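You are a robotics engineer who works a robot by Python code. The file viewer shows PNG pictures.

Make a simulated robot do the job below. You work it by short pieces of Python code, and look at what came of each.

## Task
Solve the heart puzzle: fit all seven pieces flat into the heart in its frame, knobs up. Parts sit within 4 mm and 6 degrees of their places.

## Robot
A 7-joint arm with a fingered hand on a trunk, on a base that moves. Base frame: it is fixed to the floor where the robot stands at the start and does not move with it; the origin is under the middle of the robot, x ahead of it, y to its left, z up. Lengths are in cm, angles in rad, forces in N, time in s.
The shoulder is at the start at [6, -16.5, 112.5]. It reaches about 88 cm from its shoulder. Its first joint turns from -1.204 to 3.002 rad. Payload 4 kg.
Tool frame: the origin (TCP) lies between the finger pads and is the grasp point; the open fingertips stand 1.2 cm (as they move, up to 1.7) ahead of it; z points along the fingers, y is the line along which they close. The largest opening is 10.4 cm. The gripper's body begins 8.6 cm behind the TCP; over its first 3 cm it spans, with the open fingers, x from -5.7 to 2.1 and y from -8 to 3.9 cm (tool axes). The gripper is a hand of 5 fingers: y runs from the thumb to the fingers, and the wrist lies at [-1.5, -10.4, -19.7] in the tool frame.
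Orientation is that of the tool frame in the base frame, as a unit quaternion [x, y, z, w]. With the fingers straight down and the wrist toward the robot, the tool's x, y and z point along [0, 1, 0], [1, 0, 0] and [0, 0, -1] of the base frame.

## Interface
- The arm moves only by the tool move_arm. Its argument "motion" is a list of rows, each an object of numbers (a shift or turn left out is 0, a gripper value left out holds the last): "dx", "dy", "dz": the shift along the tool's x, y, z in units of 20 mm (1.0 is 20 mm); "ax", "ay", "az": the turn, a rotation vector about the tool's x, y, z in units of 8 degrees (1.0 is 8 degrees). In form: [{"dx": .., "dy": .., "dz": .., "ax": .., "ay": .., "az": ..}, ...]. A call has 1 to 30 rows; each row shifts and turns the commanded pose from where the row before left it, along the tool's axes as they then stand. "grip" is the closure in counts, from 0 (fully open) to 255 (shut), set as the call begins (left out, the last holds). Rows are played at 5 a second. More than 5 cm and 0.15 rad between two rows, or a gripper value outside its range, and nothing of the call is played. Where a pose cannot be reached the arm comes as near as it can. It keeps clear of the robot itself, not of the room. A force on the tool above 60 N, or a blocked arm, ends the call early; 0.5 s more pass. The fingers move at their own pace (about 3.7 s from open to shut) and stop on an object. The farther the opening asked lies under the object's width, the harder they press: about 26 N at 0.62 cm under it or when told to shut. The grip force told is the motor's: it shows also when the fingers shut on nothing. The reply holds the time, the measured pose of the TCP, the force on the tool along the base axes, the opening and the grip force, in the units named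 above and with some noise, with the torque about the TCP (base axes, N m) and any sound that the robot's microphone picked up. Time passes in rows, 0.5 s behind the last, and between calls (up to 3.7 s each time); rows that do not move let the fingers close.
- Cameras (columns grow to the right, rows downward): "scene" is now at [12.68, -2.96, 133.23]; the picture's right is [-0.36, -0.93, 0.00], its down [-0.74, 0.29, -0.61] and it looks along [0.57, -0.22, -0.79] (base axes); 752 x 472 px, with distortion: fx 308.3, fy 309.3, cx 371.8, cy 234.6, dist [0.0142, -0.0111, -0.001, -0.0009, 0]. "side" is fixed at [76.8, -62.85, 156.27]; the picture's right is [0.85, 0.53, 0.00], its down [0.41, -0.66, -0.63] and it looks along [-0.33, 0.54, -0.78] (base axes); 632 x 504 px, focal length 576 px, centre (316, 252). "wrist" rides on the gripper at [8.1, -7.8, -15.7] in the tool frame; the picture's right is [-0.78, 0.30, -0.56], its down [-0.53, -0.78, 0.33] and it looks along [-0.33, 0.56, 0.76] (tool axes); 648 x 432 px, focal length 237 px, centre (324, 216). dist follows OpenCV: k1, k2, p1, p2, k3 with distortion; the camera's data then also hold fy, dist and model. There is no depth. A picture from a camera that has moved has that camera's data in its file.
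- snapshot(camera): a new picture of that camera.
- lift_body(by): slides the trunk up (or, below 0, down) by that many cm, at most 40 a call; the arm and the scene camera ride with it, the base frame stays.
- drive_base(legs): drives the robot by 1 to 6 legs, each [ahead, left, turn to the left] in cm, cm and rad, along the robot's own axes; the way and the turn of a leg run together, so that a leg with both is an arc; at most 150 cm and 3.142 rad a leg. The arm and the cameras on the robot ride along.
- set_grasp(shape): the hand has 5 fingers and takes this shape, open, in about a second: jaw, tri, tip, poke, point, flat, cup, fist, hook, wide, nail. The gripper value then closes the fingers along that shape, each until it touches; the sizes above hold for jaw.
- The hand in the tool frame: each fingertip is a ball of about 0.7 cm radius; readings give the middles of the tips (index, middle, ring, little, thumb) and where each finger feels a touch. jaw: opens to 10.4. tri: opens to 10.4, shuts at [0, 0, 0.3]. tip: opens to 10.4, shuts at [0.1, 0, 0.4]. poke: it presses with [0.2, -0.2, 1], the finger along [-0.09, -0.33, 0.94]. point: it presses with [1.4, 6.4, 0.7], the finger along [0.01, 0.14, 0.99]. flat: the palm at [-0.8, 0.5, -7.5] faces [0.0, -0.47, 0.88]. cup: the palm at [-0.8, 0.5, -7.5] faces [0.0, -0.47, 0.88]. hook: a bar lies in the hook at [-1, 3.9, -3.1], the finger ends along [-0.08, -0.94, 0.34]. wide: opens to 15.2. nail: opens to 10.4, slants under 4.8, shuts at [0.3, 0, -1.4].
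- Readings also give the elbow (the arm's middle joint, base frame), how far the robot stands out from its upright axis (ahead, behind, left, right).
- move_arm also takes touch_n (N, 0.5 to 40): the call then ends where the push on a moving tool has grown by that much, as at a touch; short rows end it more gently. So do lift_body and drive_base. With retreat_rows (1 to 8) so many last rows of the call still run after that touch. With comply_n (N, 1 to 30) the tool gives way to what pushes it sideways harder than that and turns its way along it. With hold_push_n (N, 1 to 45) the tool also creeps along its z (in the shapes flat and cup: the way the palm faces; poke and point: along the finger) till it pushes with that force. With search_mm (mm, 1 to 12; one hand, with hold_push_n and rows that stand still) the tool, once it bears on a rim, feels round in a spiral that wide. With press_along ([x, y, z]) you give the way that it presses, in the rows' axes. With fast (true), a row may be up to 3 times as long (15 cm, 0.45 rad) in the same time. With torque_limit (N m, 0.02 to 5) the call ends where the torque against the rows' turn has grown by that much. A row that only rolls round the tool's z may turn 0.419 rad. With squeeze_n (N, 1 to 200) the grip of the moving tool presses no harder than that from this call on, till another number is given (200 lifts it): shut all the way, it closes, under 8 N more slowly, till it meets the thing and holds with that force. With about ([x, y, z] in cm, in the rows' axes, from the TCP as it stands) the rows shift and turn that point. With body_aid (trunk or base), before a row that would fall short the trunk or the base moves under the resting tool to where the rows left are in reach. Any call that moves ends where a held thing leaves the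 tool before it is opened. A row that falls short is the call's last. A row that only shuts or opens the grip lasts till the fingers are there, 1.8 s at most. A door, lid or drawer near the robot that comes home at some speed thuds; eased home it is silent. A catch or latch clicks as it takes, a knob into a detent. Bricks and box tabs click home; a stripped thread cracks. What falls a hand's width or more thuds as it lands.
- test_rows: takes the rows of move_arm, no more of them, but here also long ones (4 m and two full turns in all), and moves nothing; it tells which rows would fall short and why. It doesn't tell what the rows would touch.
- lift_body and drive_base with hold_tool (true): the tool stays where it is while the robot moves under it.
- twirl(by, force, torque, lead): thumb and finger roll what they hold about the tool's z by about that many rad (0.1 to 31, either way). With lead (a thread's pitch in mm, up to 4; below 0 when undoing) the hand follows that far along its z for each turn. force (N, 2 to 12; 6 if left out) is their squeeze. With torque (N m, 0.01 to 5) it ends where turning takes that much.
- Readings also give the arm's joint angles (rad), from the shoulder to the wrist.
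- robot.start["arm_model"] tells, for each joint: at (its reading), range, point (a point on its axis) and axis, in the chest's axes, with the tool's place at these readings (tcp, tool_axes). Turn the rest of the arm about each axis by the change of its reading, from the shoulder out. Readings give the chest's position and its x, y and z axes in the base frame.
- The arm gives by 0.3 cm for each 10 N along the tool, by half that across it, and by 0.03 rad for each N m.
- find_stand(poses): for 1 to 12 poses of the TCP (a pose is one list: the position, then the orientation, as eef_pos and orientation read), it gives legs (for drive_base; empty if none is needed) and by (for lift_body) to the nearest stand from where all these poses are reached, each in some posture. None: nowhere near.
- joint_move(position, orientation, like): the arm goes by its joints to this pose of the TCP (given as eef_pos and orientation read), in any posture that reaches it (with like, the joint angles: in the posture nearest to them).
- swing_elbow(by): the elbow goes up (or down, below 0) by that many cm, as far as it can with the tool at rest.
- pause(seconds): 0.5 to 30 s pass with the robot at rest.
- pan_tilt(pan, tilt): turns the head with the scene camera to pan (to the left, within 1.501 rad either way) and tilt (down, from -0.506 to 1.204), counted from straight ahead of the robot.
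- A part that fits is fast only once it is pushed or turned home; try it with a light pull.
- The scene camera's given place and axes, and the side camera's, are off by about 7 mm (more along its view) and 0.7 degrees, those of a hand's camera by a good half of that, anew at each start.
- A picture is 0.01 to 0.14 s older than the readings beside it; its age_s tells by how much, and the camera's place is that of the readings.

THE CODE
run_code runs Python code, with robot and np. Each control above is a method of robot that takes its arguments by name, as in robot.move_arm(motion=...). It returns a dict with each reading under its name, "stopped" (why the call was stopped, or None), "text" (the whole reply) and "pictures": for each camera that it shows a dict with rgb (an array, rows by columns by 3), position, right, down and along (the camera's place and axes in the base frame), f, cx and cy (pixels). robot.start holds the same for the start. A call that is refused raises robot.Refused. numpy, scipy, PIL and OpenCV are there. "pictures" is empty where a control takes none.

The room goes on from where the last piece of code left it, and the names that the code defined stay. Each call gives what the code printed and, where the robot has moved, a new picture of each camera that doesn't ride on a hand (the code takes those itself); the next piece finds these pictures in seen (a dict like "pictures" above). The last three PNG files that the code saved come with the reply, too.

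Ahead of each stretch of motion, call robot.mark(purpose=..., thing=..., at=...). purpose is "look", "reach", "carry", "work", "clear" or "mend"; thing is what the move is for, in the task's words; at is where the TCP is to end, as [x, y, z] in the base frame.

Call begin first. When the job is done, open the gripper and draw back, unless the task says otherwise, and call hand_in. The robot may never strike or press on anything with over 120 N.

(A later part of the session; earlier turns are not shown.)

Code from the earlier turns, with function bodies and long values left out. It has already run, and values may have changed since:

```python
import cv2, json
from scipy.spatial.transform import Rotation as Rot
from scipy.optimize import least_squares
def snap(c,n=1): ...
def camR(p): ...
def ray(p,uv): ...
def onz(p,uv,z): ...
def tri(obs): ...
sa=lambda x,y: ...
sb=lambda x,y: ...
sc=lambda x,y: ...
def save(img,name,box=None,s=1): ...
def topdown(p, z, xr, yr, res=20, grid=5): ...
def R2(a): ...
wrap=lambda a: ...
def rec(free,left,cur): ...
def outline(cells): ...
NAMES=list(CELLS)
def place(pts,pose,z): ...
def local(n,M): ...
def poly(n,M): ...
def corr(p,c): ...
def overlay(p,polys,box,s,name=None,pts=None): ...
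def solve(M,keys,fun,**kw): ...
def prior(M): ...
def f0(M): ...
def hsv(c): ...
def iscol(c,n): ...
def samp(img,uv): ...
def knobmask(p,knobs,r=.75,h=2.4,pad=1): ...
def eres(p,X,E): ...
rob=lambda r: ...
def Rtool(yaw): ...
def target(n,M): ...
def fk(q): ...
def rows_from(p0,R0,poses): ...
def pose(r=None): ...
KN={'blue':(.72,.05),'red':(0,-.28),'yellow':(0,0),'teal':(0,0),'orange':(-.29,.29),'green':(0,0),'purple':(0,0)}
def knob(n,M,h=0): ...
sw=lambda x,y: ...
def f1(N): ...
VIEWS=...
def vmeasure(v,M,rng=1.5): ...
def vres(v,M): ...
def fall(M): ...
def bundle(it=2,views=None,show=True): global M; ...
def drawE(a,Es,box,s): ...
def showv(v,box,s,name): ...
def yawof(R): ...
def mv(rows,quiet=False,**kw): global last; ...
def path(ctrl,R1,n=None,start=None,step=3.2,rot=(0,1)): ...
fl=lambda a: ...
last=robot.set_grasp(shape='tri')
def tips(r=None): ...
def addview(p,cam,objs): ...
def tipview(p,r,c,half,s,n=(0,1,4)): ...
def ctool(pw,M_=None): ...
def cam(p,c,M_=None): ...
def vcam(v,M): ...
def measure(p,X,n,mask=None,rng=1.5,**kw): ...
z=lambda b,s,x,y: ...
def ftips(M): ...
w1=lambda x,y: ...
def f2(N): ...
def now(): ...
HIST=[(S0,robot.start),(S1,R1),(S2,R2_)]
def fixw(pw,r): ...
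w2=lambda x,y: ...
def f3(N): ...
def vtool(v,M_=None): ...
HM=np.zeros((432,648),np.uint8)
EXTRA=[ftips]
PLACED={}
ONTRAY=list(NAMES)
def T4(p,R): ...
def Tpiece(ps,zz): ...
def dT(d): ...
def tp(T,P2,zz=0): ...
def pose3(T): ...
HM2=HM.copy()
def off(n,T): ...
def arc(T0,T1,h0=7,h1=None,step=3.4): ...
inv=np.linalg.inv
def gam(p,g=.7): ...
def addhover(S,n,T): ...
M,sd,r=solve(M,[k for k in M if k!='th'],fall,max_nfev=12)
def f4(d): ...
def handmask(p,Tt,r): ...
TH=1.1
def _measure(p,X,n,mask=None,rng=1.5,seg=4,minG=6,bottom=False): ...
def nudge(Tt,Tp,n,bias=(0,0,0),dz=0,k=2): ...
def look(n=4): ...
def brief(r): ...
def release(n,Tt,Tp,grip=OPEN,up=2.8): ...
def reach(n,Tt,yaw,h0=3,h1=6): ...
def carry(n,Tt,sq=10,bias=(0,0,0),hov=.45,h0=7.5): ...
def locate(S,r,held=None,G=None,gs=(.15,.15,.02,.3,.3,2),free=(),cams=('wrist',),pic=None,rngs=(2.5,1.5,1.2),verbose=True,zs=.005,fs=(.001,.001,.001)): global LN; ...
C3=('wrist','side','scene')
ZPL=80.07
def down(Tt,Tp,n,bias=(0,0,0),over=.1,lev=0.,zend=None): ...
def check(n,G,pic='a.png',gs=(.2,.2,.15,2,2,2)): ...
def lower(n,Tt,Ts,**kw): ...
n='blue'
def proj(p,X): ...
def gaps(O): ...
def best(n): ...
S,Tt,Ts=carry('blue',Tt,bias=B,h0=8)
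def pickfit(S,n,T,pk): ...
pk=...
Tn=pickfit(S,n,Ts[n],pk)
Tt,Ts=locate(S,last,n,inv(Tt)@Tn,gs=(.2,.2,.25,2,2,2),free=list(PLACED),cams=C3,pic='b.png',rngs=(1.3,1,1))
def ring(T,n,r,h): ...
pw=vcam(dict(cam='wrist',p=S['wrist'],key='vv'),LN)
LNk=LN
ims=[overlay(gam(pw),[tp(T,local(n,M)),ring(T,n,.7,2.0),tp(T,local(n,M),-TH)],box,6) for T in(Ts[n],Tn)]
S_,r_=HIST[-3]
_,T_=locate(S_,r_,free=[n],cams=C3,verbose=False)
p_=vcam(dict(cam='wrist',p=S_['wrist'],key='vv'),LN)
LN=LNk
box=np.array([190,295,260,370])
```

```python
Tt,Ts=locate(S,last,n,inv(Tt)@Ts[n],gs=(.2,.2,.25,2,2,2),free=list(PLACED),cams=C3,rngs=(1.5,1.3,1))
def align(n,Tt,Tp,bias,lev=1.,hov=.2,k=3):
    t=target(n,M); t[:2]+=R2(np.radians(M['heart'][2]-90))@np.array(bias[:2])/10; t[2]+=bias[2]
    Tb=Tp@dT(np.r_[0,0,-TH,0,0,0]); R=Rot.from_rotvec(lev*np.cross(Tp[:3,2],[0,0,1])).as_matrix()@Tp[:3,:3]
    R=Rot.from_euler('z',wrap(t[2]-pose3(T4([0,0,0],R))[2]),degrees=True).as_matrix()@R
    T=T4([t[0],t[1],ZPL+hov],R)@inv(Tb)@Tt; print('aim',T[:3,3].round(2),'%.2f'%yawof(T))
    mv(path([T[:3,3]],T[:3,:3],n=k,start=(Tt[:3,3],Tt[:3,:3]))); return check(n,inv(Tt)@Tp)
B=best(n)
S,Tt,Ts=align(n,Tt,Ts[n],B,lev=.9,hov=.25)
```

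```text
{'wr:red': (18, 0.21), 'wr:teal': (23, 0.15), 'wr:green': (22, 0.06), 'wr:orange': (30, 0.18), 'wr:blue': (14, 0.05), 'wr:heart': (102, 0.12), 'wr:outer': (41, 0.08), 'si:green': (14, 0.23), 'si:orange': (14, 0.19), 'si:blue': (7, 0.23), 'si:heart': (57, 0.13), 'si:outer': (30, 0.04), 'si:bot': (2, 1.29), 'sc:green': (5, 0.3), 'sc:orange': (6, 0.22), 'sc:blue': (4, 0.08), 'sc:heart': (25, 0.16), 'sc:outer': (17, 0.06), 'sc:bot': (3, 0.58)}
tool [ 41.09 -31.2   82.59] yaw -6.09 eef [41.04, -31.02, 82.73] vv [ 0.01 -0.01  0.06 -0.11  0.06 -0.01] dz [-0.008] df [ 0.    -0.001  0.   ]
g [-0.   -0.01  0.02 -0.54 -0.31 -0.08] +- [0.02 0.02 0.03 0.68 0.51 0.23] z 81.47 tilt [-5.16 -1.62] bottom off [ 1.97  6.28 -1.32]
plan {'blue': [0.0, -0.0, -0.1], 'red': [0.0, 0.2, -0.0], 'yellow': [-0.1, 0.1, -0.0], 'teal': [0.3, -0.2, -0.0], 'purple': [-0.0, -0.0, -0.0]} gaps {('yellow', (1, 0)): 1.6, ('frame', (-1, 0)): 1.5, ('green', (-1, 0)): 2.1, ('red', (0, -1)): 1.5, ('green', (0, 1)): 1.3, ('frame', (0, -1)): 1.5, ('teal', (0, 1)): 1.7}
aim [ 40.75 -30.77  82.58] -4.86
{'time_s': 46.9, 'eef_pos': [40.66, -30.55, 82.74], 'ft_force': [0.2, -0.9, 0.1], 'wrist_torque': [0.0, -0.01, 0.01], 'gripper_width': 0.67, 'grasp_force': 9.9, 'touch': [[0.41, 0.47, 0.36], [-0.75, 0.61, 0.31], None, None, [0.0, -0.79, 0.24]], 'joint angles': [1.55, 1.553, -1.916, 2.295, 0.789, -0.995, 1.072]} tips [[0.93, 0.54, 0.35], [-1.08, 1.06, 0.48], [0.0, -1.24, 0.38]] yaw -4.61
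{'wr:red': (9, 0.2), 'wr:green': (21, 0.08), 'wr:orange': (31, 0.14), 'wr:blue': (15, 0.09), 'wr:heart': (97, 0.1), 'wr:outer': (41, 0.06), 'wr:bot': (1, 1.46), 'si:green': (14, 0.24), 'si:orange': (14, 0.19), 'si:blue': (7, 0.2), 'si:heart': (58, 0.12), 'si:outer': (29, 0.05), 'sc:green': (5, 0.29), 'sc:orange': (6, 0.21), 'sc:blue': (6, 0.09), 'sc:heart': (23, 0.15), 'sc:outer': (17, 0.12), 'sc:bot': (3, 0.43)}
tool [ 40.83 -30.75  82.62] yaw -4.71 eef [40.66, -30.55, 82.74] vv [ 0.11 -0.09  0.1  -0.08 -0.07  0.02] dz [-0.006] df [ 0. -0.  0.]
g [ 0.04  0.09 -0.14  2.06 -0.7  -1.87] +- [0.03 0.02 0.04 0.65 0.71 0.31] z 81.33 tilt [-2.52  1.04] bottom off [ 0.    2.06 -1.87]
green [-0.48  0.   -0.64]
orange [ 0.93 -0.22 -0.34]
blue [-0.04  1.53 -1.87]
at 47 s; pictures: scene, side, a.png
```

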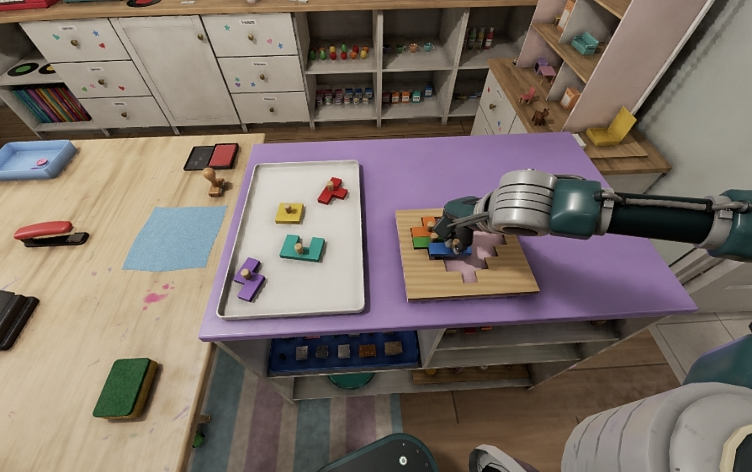

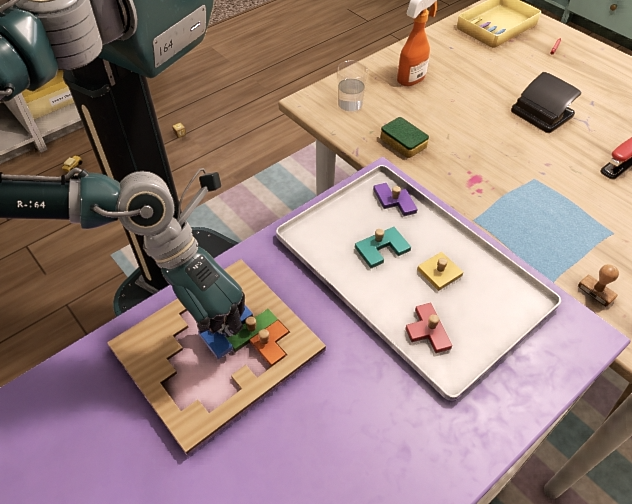

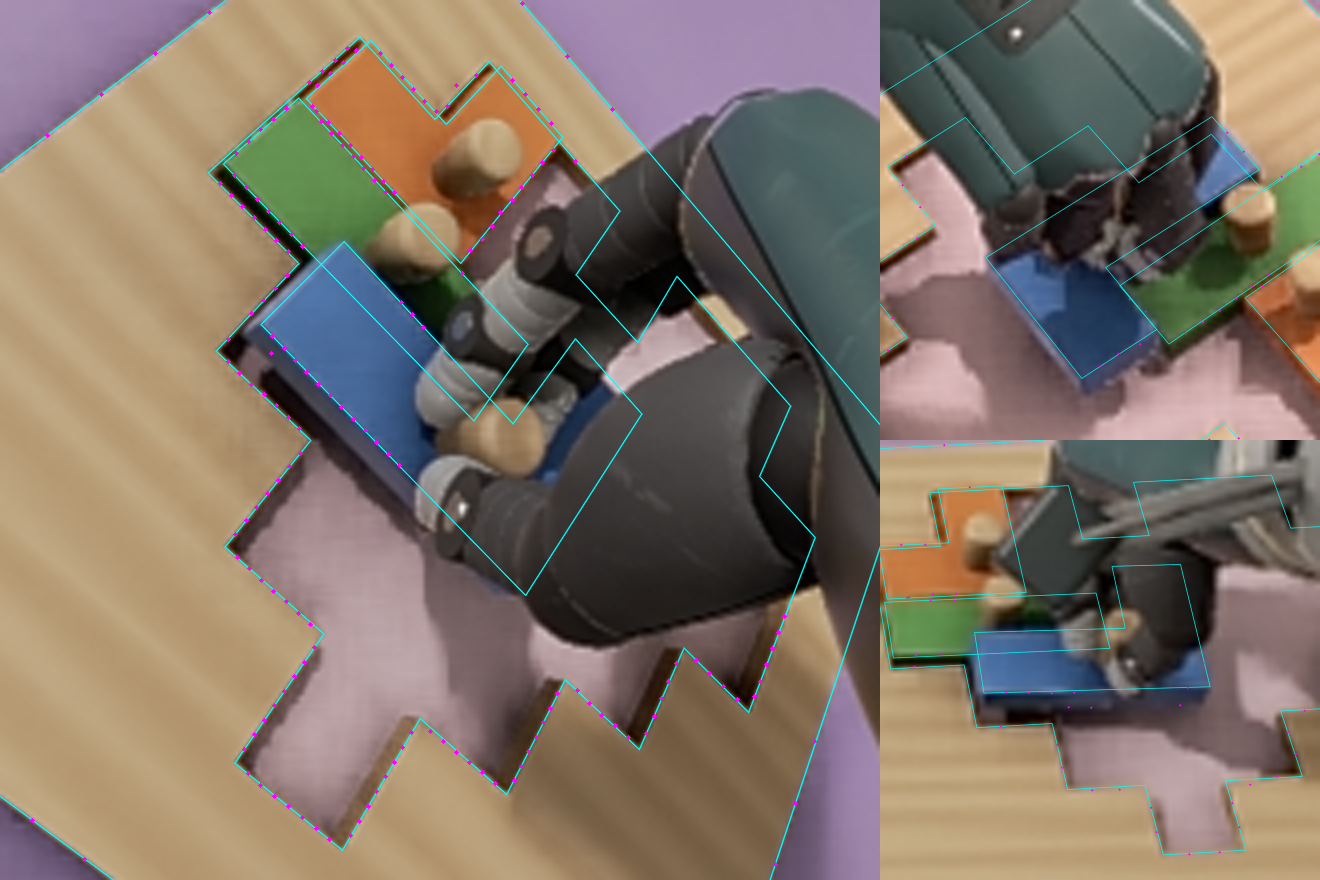

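```python
S,Tt,Ts=lower(n,Tt,Ts,bias=(0.2,0.1,0),over=.08)
```

```text
aim [ 40.65 -30.72  81.28] -2.83
{'stopped': "stopped in row 7: the force on the tool changed by as much as was asked; the commanded pose now lies on the row's line, as far along as the tool got", 'time_s': 48.9, 'eef_pos': [40.62, -30.68, 81.79], 'ft_force': [-0.4, 0.2, -1.2], 'wrist_torque': [-0.02, -0.01, 0.03], 'gripper_width': 0.7, 'grasp_force': 10.1, 'touch': [[0.61, 0.34, 0.2], [-0.71, 0.57, 0.3], None, None, [0.02, -0.7, 0.25]], 'joint angles': [1.525, 1.552, -1.925, 2.283, 0.773, -0.955, 1.049]} tips [[0.93, 0.54, 0.35], [-1.08, 1.06, 0.48], [0.0, -1.24, 0.38]] yaw -2.82
{'wr:red': (6, 0.18), 'wr:green': (18, 0.07), 'wr:orange': (27, 0.15), 'wr:blue': (19, 0.07), 'wr:heart': (85, 0.09), 'wr:outer': (42, 0.06), 'si:green': (14, 0.26), 'si:orange': (14, 0.18), 'si:blue': (6, 0.1), 'si:heart': (58, 0.1), 'si:outer': (29, 0.04), 'sc:green': (5, 0.34), 'sc:orange': (6, 0.21), 'sc:blue': (7, 0.07), 'sc:heart': (21, 0.15), 'sc:outer': (18, 0.08)}
tool [ 40.68 -30.66  81.7 ] yaw -2.80 eef [40.62, -30.68, 81.79] vv [-0.08 -0.11 -0.05 -0.07 -0.07 -0.04] dz [-0.007] df [ 0. -0.  0.]
g [ 0.02 -0.   -0.   -0.78  1.04 -0.19] +- [0.03 0.02 0.05 0.64 0.72 0.34] z 80.40 tilt [-1.98 -0.41] bottom off [-0.47 -0.1  -0.13]
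green [-0.53  0.04 -0.67]
orange [ 0.9  -0.25 -0.43]
blue [-0.28 -0.44 -0.13]
at 49 s; pictures: scene, side, a.png
```

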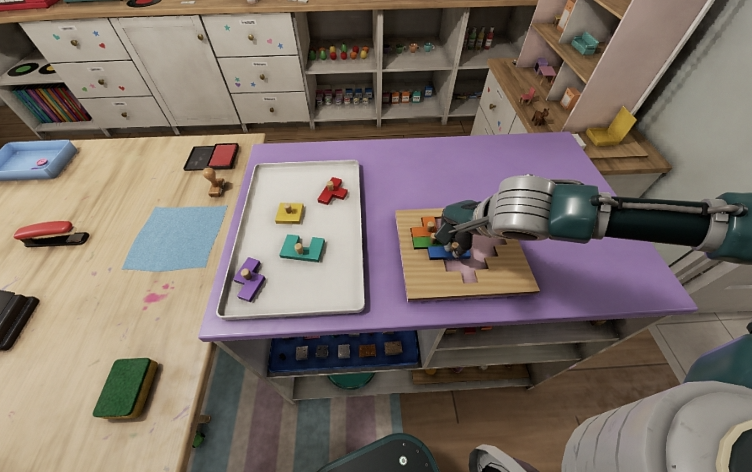

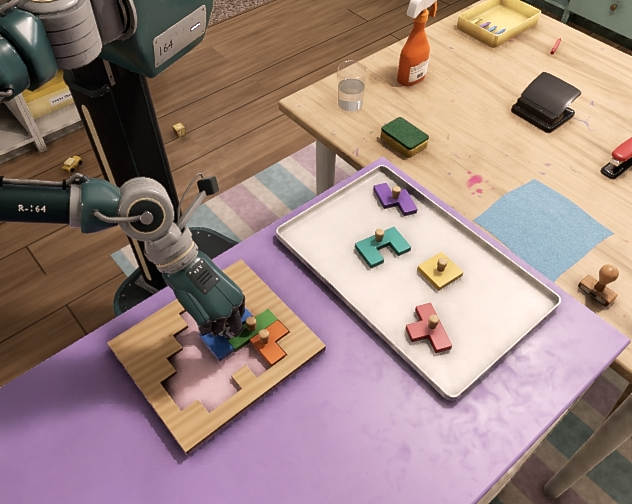

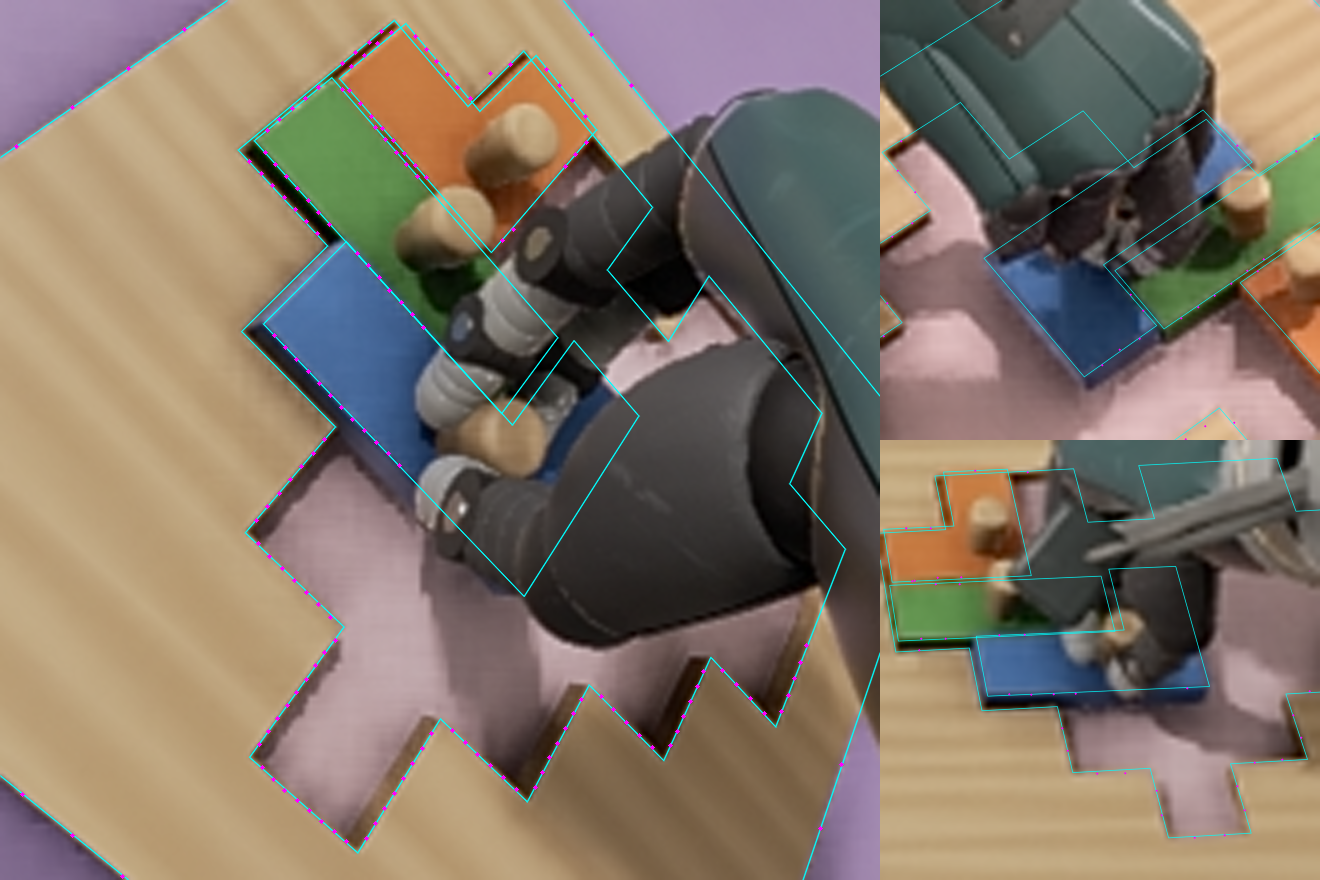

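```python
G=inv(Tt)@Ts[n]
mv(path([Tt[:3,3]+[0,-.02,-.42]],Tt[:3,:3],n=3,start=(Tt[:3,3],Tt[:3,:3])),touch_n=5)
S,Tt,Ts=check(n,G)
```

```text
{'time_s': 49.8, 'eef_pos': [40.56, -30.62, 81.47], 'ft_force': [-0.3, -0.1, -0.5], 'wrist_torque': [-0.02, 0.01, 0.0], 'gripper_width': 0.7, 'grasp_force': 10.0, 'touch': [[0.51, 0.38, 0.18], [-0.71, 0.64, 0.25], None, None, [0.01, -0.76, 0.22]], 'joint angles': [1.517, 1.548, -1.93, 2.279, 0.757, -0.946, 1.059]} tips [[0.93, 0.54, 0.35], [-1.08, 1.06, 0.48], [0.0, -1.24, 0.38]] yaw -2.75
{'wr:red': (5, 0.11), 'wr:green': (25, 0.08), 'wr:orange': (27, 0.14), 'wr:blue': (19, 0.07), 'wr:heart': (87, 0.1), 'wr:outer': (41, 0.06), 'si:green': (14, 0.26), 'si:orange': (14, 0.18), 'si:blue': (6, 0.08), 'si:heart': (58, 0.1), 'si:outer': (28, 0.04), 'sc:green': (5, 0.32), 'sc:orange': (6, 0.19), 'sc:blue': (7, 0.18), 'sc:heart': (21, 0.16), 'sc:outer': (18, 0.09), 'sc:bot': (2, 0.87)}
tool [ 40.69 -30.68  81.31] yaw -2.83 eef [40.56, -30.62, 81.47] vv [-0.02 -0.1   0.06 -0.03 -0.1   0.01] dz [-0.007] df [ 0. -0. -0.]
g [-0.01 -0.02  0.06 -0.4  -0.06 -0.25] +- [0.03 0.03 0.05 0.65 0.74 0.35] z 80.07 tilt [-1.62 -0.43] bottom off [-0.44 -0.26 -0.4 ]
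green [-0.49  0.03 -0.72]
orange [ 0.74 -0.32 -0.66]
blue [-0.26 -0.53 -0.4 ]
at 50 s; pictures: scene, side, a.png
```

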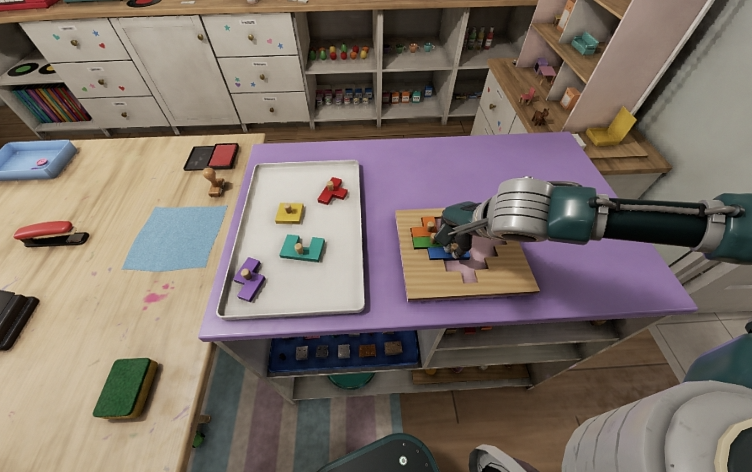

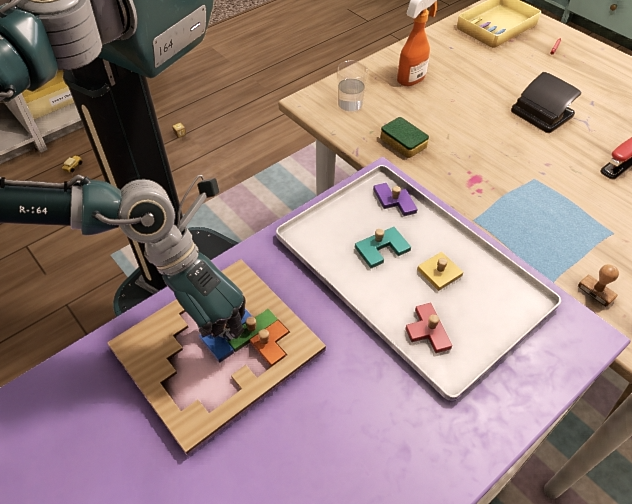

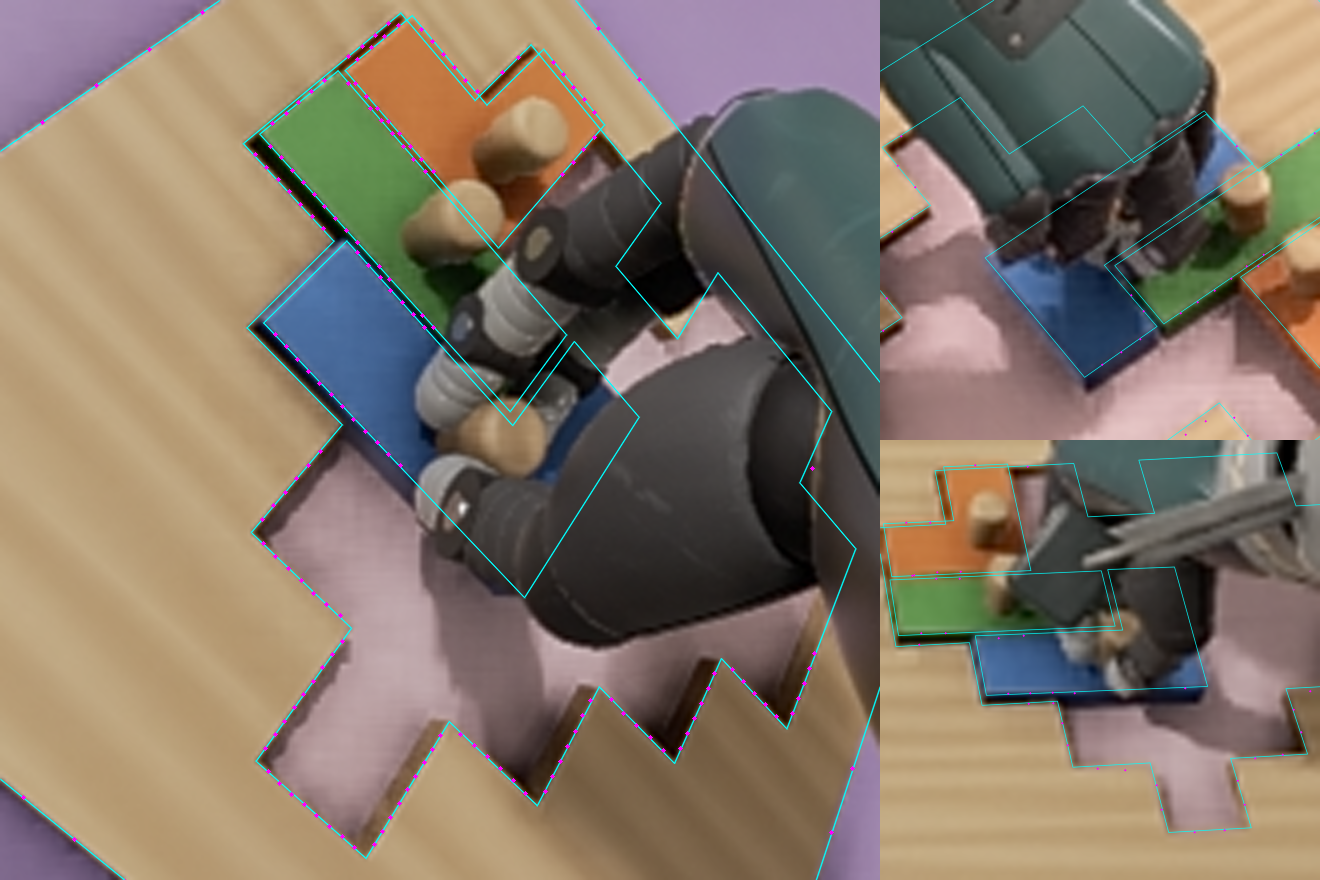

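```python
Tt=release('blue',Tt,Ts['blue'],grip=198)
n='red'; Tt,Ts=reach(n,Tt,28,h0=3.5,h1=6.5)
```

```text
{'time_s': 52.0, 'eef_pos': [40.47, -30.53, 84.25], 'ft_force': [-0.4, -0.9, -0.3], 'wrist_torque': [-0.03, -0.01, 0.02], 'gripper_width': 2.37, 'grasp_force': 0.1, 'joint angles': [1.557, 1.583, -1.868, 2.316, 0.855, -1.009, 0.993]} tips [[0.88, 1.9, 0.39], [-0.89, 1.84, 0.36], [0.05, -2.0, 0.32]] yaw -2.75
placed green [-0.35  0.   -0.7 ]
placed orange [ 0.84 -0.24 -0.68]
placed blue [-0.65 -0.77 -0.56]
{'time_s': 56.0, 'eef_pos': [68.06, -12.7, 80.86], 'ft_force': [0.2, -0.4, 0.2], 'wrist_torque': [0.02, 0.01, 0.04], 'gripper_width': 2.79, 'grasp_force': 0.1, 'joint angles': [1.456, 0.665, -1.766, 1.316, 1.374, -0.658, 0.274]} tips [[0.94, 2.2, 0.43], [-0.85, 2.15, 0.47], [-0.01, -2.18, 0.32]] yaw 27.99
{'wr:red': (19, 0.23), 'wr:yellow': (51, 0.13), 'wr:teal': (78, 0.47)}
tool [ 68.15 -12.71  80.59] yaw 28.34 eef [68.06, -12.7, 80.86] vv [ 0.08  0.06  0.11  0.14 -0.65  0.02] dz [0.] df [0. 0. 0.]
knob base in tool [ 0.01 -0.26  1.15]
at 56 s; pictures: scene, side, a.png, b.png
```

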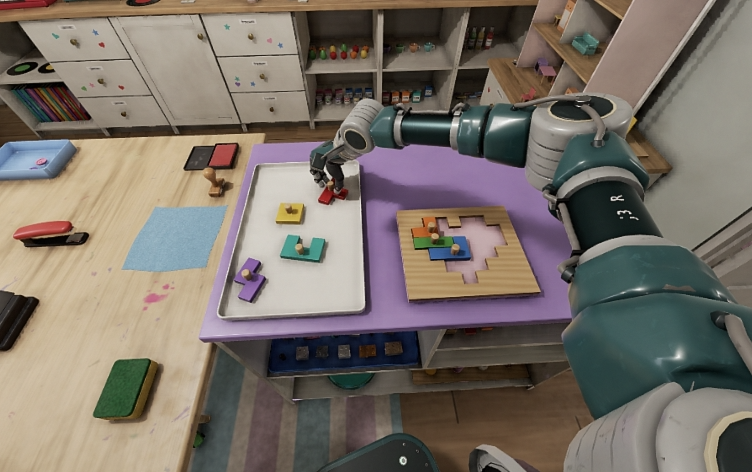

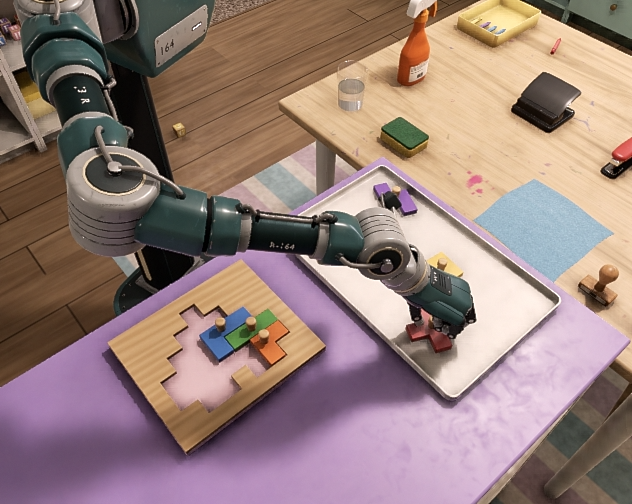

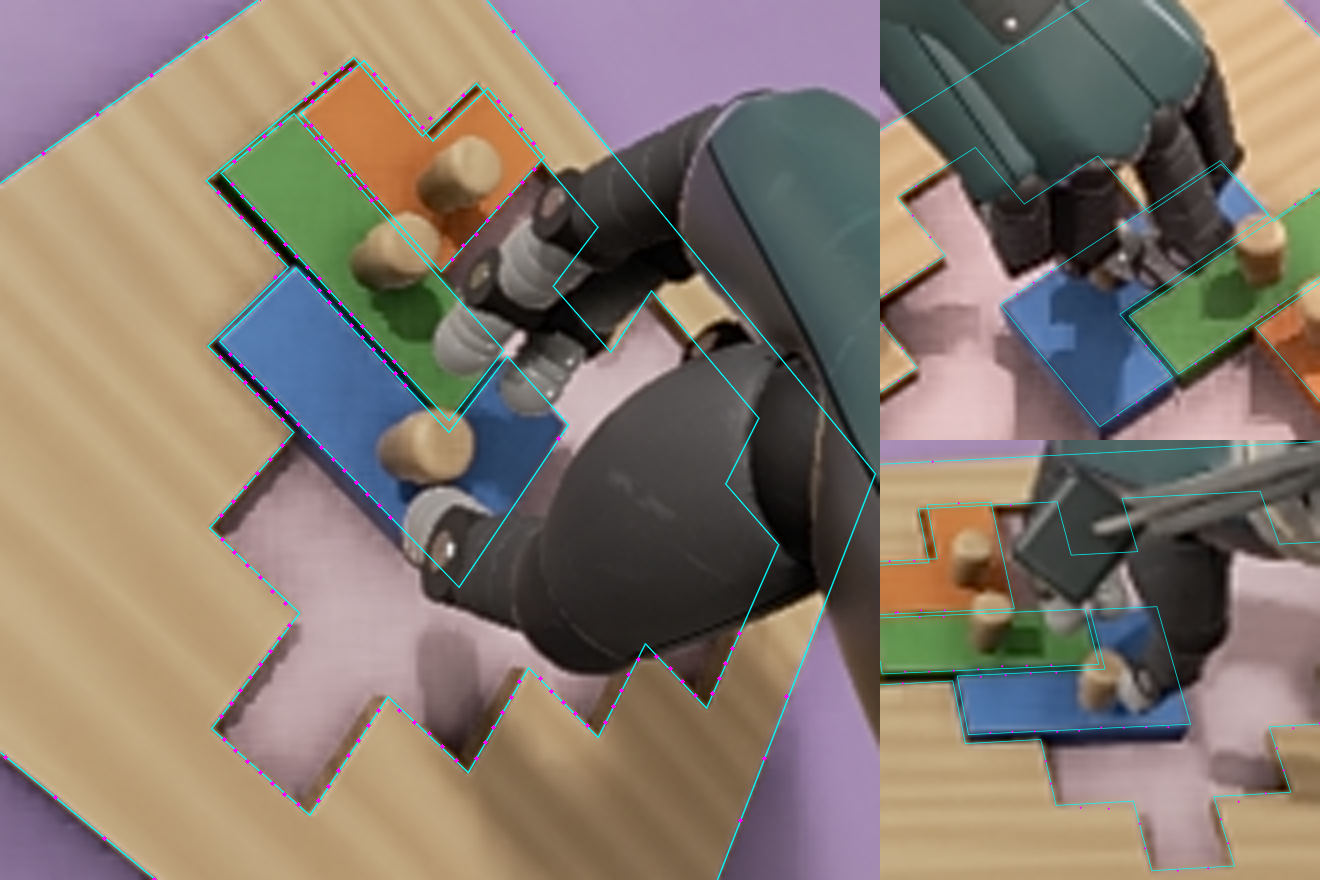

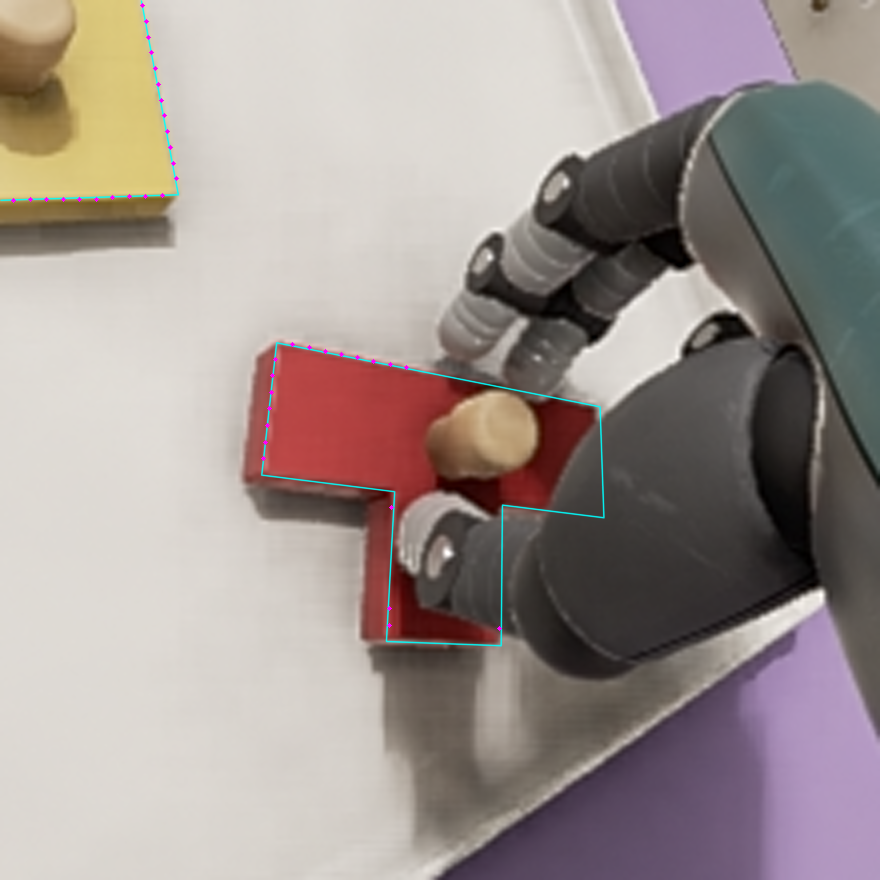

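```python
S,r_=HIST[-1]
pw=vcam(dict(cam='wrist',p=S['wrist'],key='vv'),LN)
overlay(pw,[poly(m,M) for m in ONTRAY],(0,0,648,432),2,'a.png');
overlay(cam(S['wrist'],'wrist'),[poly(m,M) for m in ONTRAY],(0,0,648,432),2,'b.png');
print([(i,h[1]['time_s'],h[1]['eef_pos']) for i,h in enumerate(HIST)])
print(np.degrees(pose()[1][:2,2]),np.degrees(Tt[:2,2]))
```

```text
[(0, 0.0, [28.42, 13.07, 105.81]), (1, 5.0, [44.57, -0.93, 86.33]), (2, 7.7, [44.83, -0.86, 81.1]), (3, 10.8, [44.94, -0.82, 81.13]), (4, 14.5, [44.44, -28.33, 82.98]), (5, 17.2, [44.45, -28.27, 81.45]), (6, 17.9, [44.36, -28.21, 81.35]), (7, 20.4, [44.21, -28.34, 84.09]), (8, 23.1, [49.94, -11.26, 81.17]), (9, 25.2, [49.88, -11.34, 80.98]), (10, 28.1, [47.57, -28.95, 83.26]), (11, 30.3, [47.35, -28.78, 81.54]), (12, 32.8, [47.31, -28.88, 84.54]), (13, 37.9, [74.82, -1.86, 81.04]), (14, 40.0, [74.81, -1.86, 80.99]), (15, 45.2, [41.04, -31.02, 82.73]), (16, 46.9, [40.66, -30.55, 82.74]), (17, 48.9, [40.62, -30.68, 81.79]), (18, 49.8, [40.56, -30.62, 81.47]), (19, 52.0, [40.47, -30.53, 84.25]), (20, 56.0, [68.06, -12.7, 80.86])]
[0. 0.] [-0.50124192  0.38596133]
at 56 s; pictures: a.png, b.png
```

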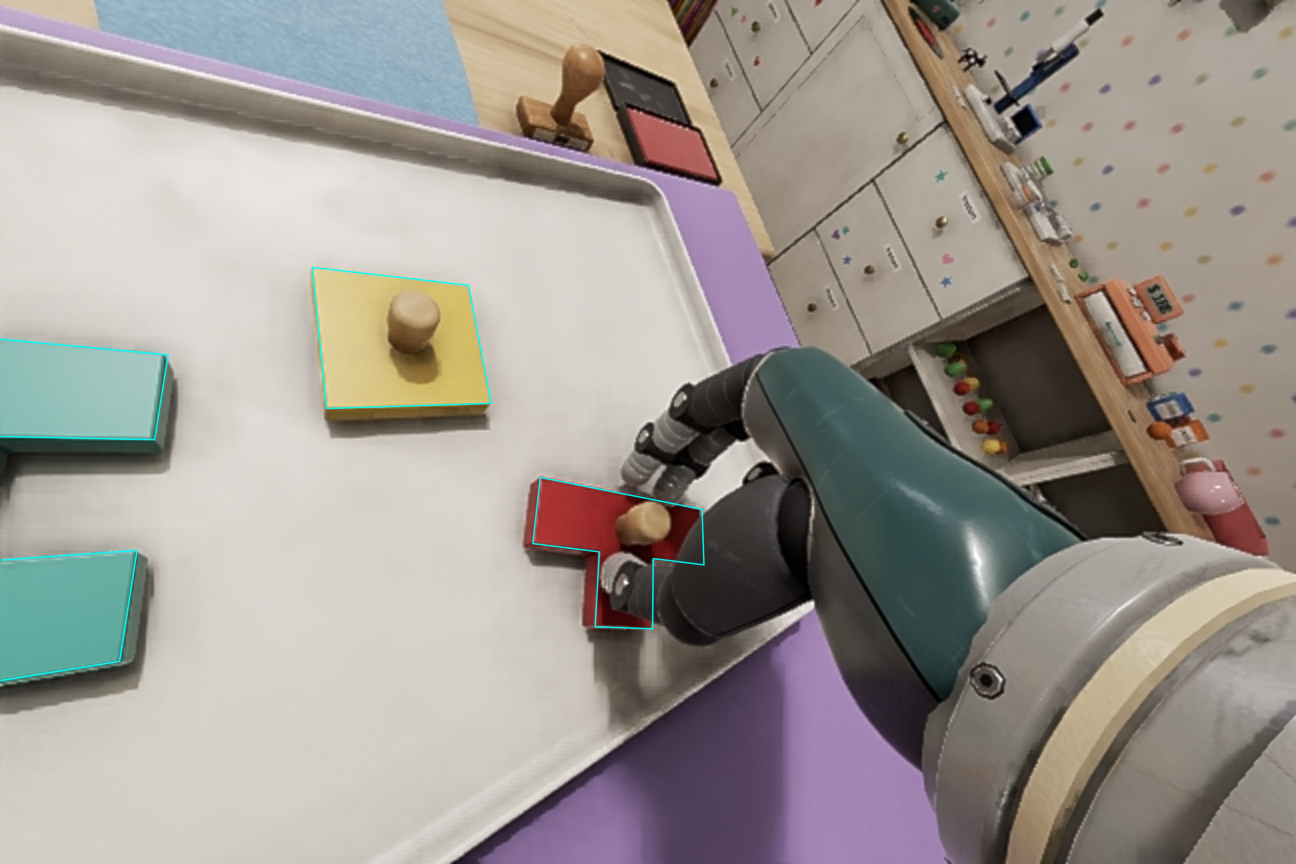

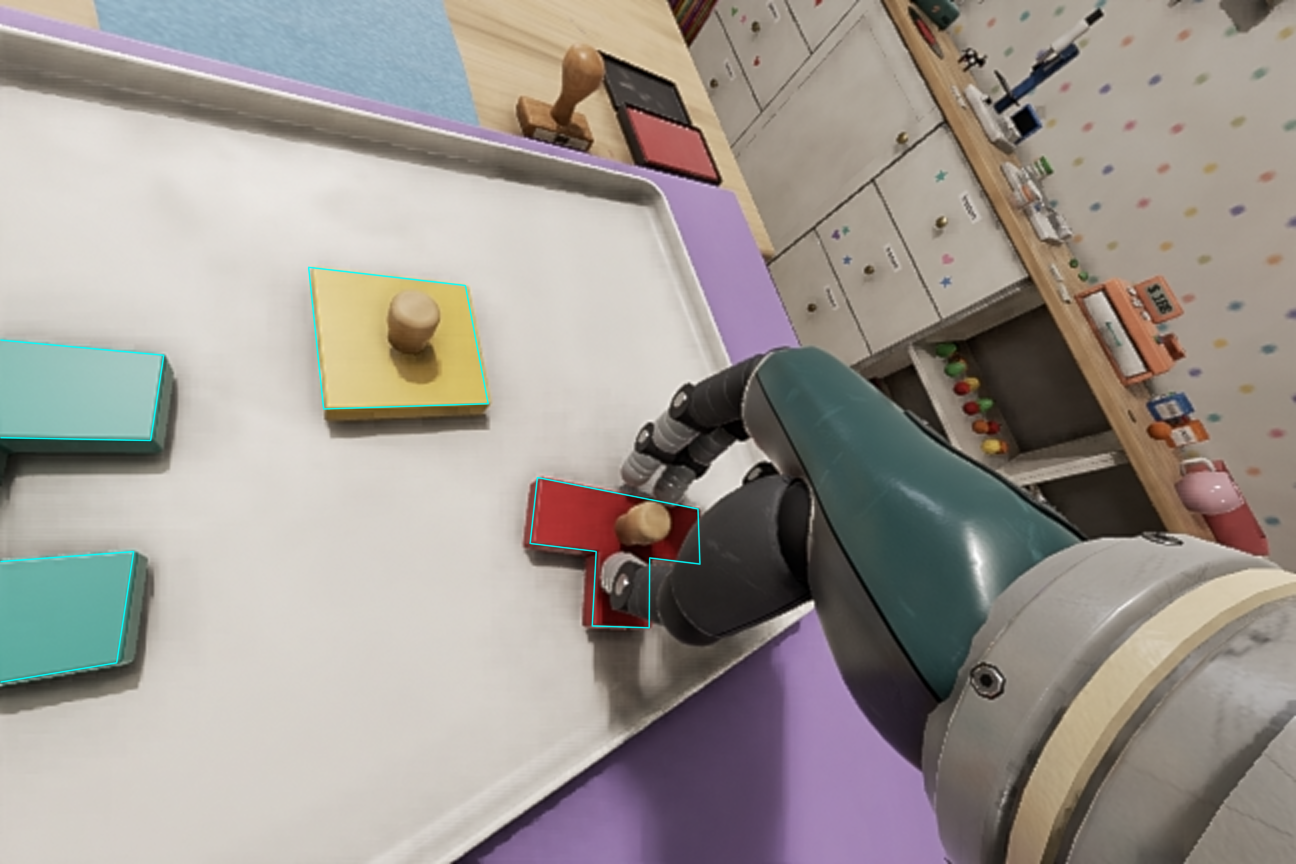

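```python
import time,copy
Mold=copy.deepcopy(M); OFFS={m:off(m,Tpiece(q,0)) for m,q in PLACED.items()}
HM3=HM|HM2
cv2.fillPoly(HM3,[np.array([w2(*u) for u in [(950,100),(740,175),(620,290),(545,430),(560,490),(690,560),(800,460)]]).round().astype(np.int32),np.array([w2(*u) for u in [(520,690),(475,750),(500,885),(740,995),(850,970),(1110,830),(700,740)]]).round().astype(np.int32)],1)
for i,objs,pl_ in((8,['teal','yellow','blue','purple','orange','outer'],[]),(13,['blue','yellow','red'],[]),(20,['red','yellow','teal'],[]),(12,['blue','red','yellow','teal','heart','outer'],['green','orange']),(19,['red','teal','heart','outer'],['green','orange','blue'])):
    v=addview(HIST[i][0]['wrist'],'wrist',objs); m=HM3.copy(); p=vcam(v,M)
    for k in pl_:
        t_=np.zeros_like(m); cv2.fillPoly(t_,[proj(p,place(local(k,M),PLACED[k],ZPL)).round().astype(np.int32)],1); m|=cv2.dilate(t_,np.ones((9,9),np.uint8))|knobmask(p,place(np.array([KN[k]]),PLACED[k],ZPL))
    v['mask']=m
def escale(p,X,E,n):
    e=np.roll(X,-1,0)-X; e/=np.linalg.norm(e,axis=1)[:,None]; o=np.c_[e[:,1],-e[:,0],0*e[:,0]]
    return np.abs(eres(p,X+.02*(o+np.roll(o,1,0)),E)-eres(p,X,E))
def vmeasure(v,M,rng=1.5):
    p=vcam(v,M); m=knobmask(p,[knob(n,M) for n in v['objs'] if n in NAMES],pad=0)
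    if 'mask' in v: m=m|v['mask']
    v['E']={n:E for n in v['objs'] for E in [measure(p,poly(n,M),n,m,rng,seg=6 if v['cam']=='wrist' else 4)] if len(E)}
    v['sg']={n:np.hypot(.25,escale(p,poly(n,M),E,n)*(1.5 if n in NAMES else .6)) for n,E in v['E'].items()}
def fall(M):
    o=[prior(M)]+[M['b_'+c]/.1 for c in('side','scene','wrist')]
    for v in VIEWS:
        o+=[rob(x/v['sg'][n]) for n,x in vres(v,M).items()]
        if 'key' in v: o.append(M[v['key']]/[.07,.07,.07,.1,.1,.1])
    return np.concatenate(o+[f(M) for f in EXTRA])
t0=time.time(); ks=[k for k in M if k!='th']
for rng in(2.5,1.3):
    for i,v in enumerate(VIEWS): vmeasure(v,M,rng if i>6 else 1.2)
    M,sd,r=solve(M,ks,fall,max_nfev=6,x_scale='jac')
for k in ks: print(k,M[k].round(2),sd[k].round(2))
for v in VIEWS: print(v['cam'],{n:(len(x),round(float(np.median(np.abs(x))),2)) for n,x in vres(v,M).items()})
print(time.time()-t0)
def fromoff(m,o):
    t=target(m,M); return np.r_[t[:2]+R2(np.radians(M['heart'][2]-90))@np.array(o[:2])/10,t[2]+o[2]]
for m in PLACED: PLACED[m]=fromoff(m,OFFS[m])
ZPL+=M['zf'][0]-Mold['zf'][0]
for i,m in((5,'green'),(7,'orange'),(8,'blue'),(9,'red')):
    p,R=vtool(VIEWS[i]); print(m,(R.T@(knob(m,M)-p)).round(2))
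ims=[]
for i,m in((5,'green'),(7,'orange'),(8,'blue'),(9,'red'),(9,'yellow'),(7,'teal'),(5,'purple'),(8,'yellow')):
    p=vcam(VIEWS[i],M); T=Tpiece(M[m],M['zp'][0]); u=proj(p,knob(m,M,1))[0].astype(int); u=np.clip(u,25,[620,405])
    ims.append(overlay(gam(p),[ring(T,m,.75,2.0),ring(T,m,.6,0)],np.r_[u-24,u+24],7))
save(np.vstack([np.hstack(ims[:4]),np.hstack(ims[4:])]),'a.png')
```

```text
pitch [2.8] [0.]
gp [0.1] [0.]
gf [0.07] [0.]
zp [79.46] [0.19]
zf [79.66] [0.19]
fw [12.5] [0.02]
fh [10.97] [0.02]
heart [ 42.8  -33.62 -17.72] [0.1  0.1  0.08]
blue [74.53 -1.34 16.01] [0.1 0.1 0.3]
red [ 68.06 -12.55  48.36] [0.1 0.1 0.2]
yellow [ 64.43  -1.79 -23.21] [0.09 0.1  0.18]
teal [ 52.6   -1.61 -29.49] [0.09 0.09 0.13]
orange [ 49.66 -11.56 -12.76] [0.09 0.09 0.22]
green [44.89 -0.93  8.01] [0.09 0.09 0.21]
purple [50.4   9.21 49.82] [0.09 0.09 0.15]
c_side [ 0.13 -0.12 -0.32 -0.33  0.31 -0.27] [0.16 0.17 0.2  0.06 0.07 0.07]
c_scene [-0.68  0.08  1.36 -0.4  -0.29  0.09] [0.11 0.14 0.17 0.06 0.07 0.06]
c_wrist [ 0.12  0.02 -0.33  0.27 -0.18  0.13] [0.13 0.1  0.16 0.07 0.09 0.07]
b_side [0.1  0.11] [0.07 0.07]
b_scene [0.02 0.09] [0.06 0.06]
b_wrist [0.09 0.09] [0.05 0.05]
v2 [ 0.04 -0.    0.02  0.01  0.05 -0.05] [0.06 0.06 0.06 0.07 0.07 0.06]
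v3 [ 0.   -0.01  0.04  0.03 -0.03 -0.01] [0.05 0.04 0.04 0.07 0.08 0.06]
tipoff [-0.07  0.06  0.11] [0.09 0.09 0.19]
iw [-0.2  -0.11 -0.5  -0.05] [0.48 0.35 0.27 0.06]
v4 [ 0.03 -0.01  0.16 -0.04  0.04  0.03] [0.05 0.05 0.04 0.05 0.04 0.03]
v5 [ 0.01 -0.03 -0.05 -0.03 -0.   -0.05] [0.04 0.04 0.04 0.07 0.06 0.05]
v6 [ 0.04  0.   -0.07  0.07 -0.03  0.04] [0.04 0.04 0.03 0.05 0.05 0.04]
v7 [-0.09 -0.    0.09 -0.04  0.01  0.03] [0.04 0.04 0.03 0.06 0.06 0.04]
v8 [-0.01 -0.03  0.02 -0.05  0.11  0.08] [0.04 0.05 0.04 0.09 0.09 0.08]
v9 [-0.07  0.01 -0.02  0.03 -0.17 -0.04] [0.04 0.04 0.04 0.08 0.09 0.07]
v10 [0.02 0.08 0.01 0.03 0.03 0.05] [0.04 0.04 0.03 0.05 0.05 0.04]
v11 [ 0.03 -0.02 -0.07 -0.02  0.   -0.01] [0.04 0.05 0.04 0.05 0.06 0.05]
side {'blue': (4, 0.86), 'red': (19, 0.03), 'yellow': (15, 0.1), 'teal': (20, 0.04), 'orange': (12, 0.07), 'green': (8, 0.07), 'purple': (10, 0.08), 'heart': (88, 0.07), 'outer': (34, 0.03)}
scene {'blue': (10, 0.05), 'red': (6, 0.08), 'yellow': (10, 0.07), 'teal': (7, 0.04), 'orange': (14, 0.1), 'green': (11, 0.06), 'purple': (15, 0.06), 'heart': (53, 0.12), 'outer': (21, 0.09)}
wrist {'purple': (4, 0.05), 'green': (2, 0.08), 'blue': (1, 0.04), 'teal': (6, 0.09), 'outer': (4, 0.07)}
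wrist {'purple': (19, 0.08), 'green': (19, 0.06), 'teal': (6, 0.2), 'orange': (6, 0.06), 'outer': (3, 0.06)}
scene {'heart': (52, 0.08), 'outer': (23, 0.12), 'blue': (13, 0.04), 'green': (11, 0.04)}
wrist {'purple': (26, 0.1), 'green': (18, 0.14), 'blue': (11, 0.07), 'orange': (9, 0.07), 'teal': (4, 0.28)}
wrist {'red': (18, 0.07), 'yellow': (4, 0.06), 'teal': (30, 0.1), 'orange': (30, 0.07), 'heart': (76, 0.11), 'outer': (20, 0.09)}
wrist {'teal': (35, 0.07), 'yellow': (15, 0.07), 'blue': (11, 0.05), 'purple': (31, 0.09), 'orange': (12, 0.08), 'outer': (6, 0.11)}
wrist {'blue': (13, 0.04), 'yellow': (36, 0.18), 'red': (13, 0.32)}
wrist {'red': (10, 0.09), 'yellow': (33, 0.1), 'teal': (50, 0.69)}
wrist {'blue': (11, 0.03), 'red': (13, 0.11), 'yellow': (14, 0.07), 'teal': (23, 0.06), 'heart': (62, 0.06), 'outer': (22, 0.06)}
wrist {'red': (10, 0.18), 'teal': (12, 0.06), 'heart': (32, 0.09), 'outer': (25, 0.08)}
8.835342407226562
green [-0.03 -0.03  1.59]
orange [-0.07 -0.06  1.49]
blue [-0.04 -0.19  1.47]
red [ 0.   -0.2   1.24]
at 56 s; pictures: a.png
```

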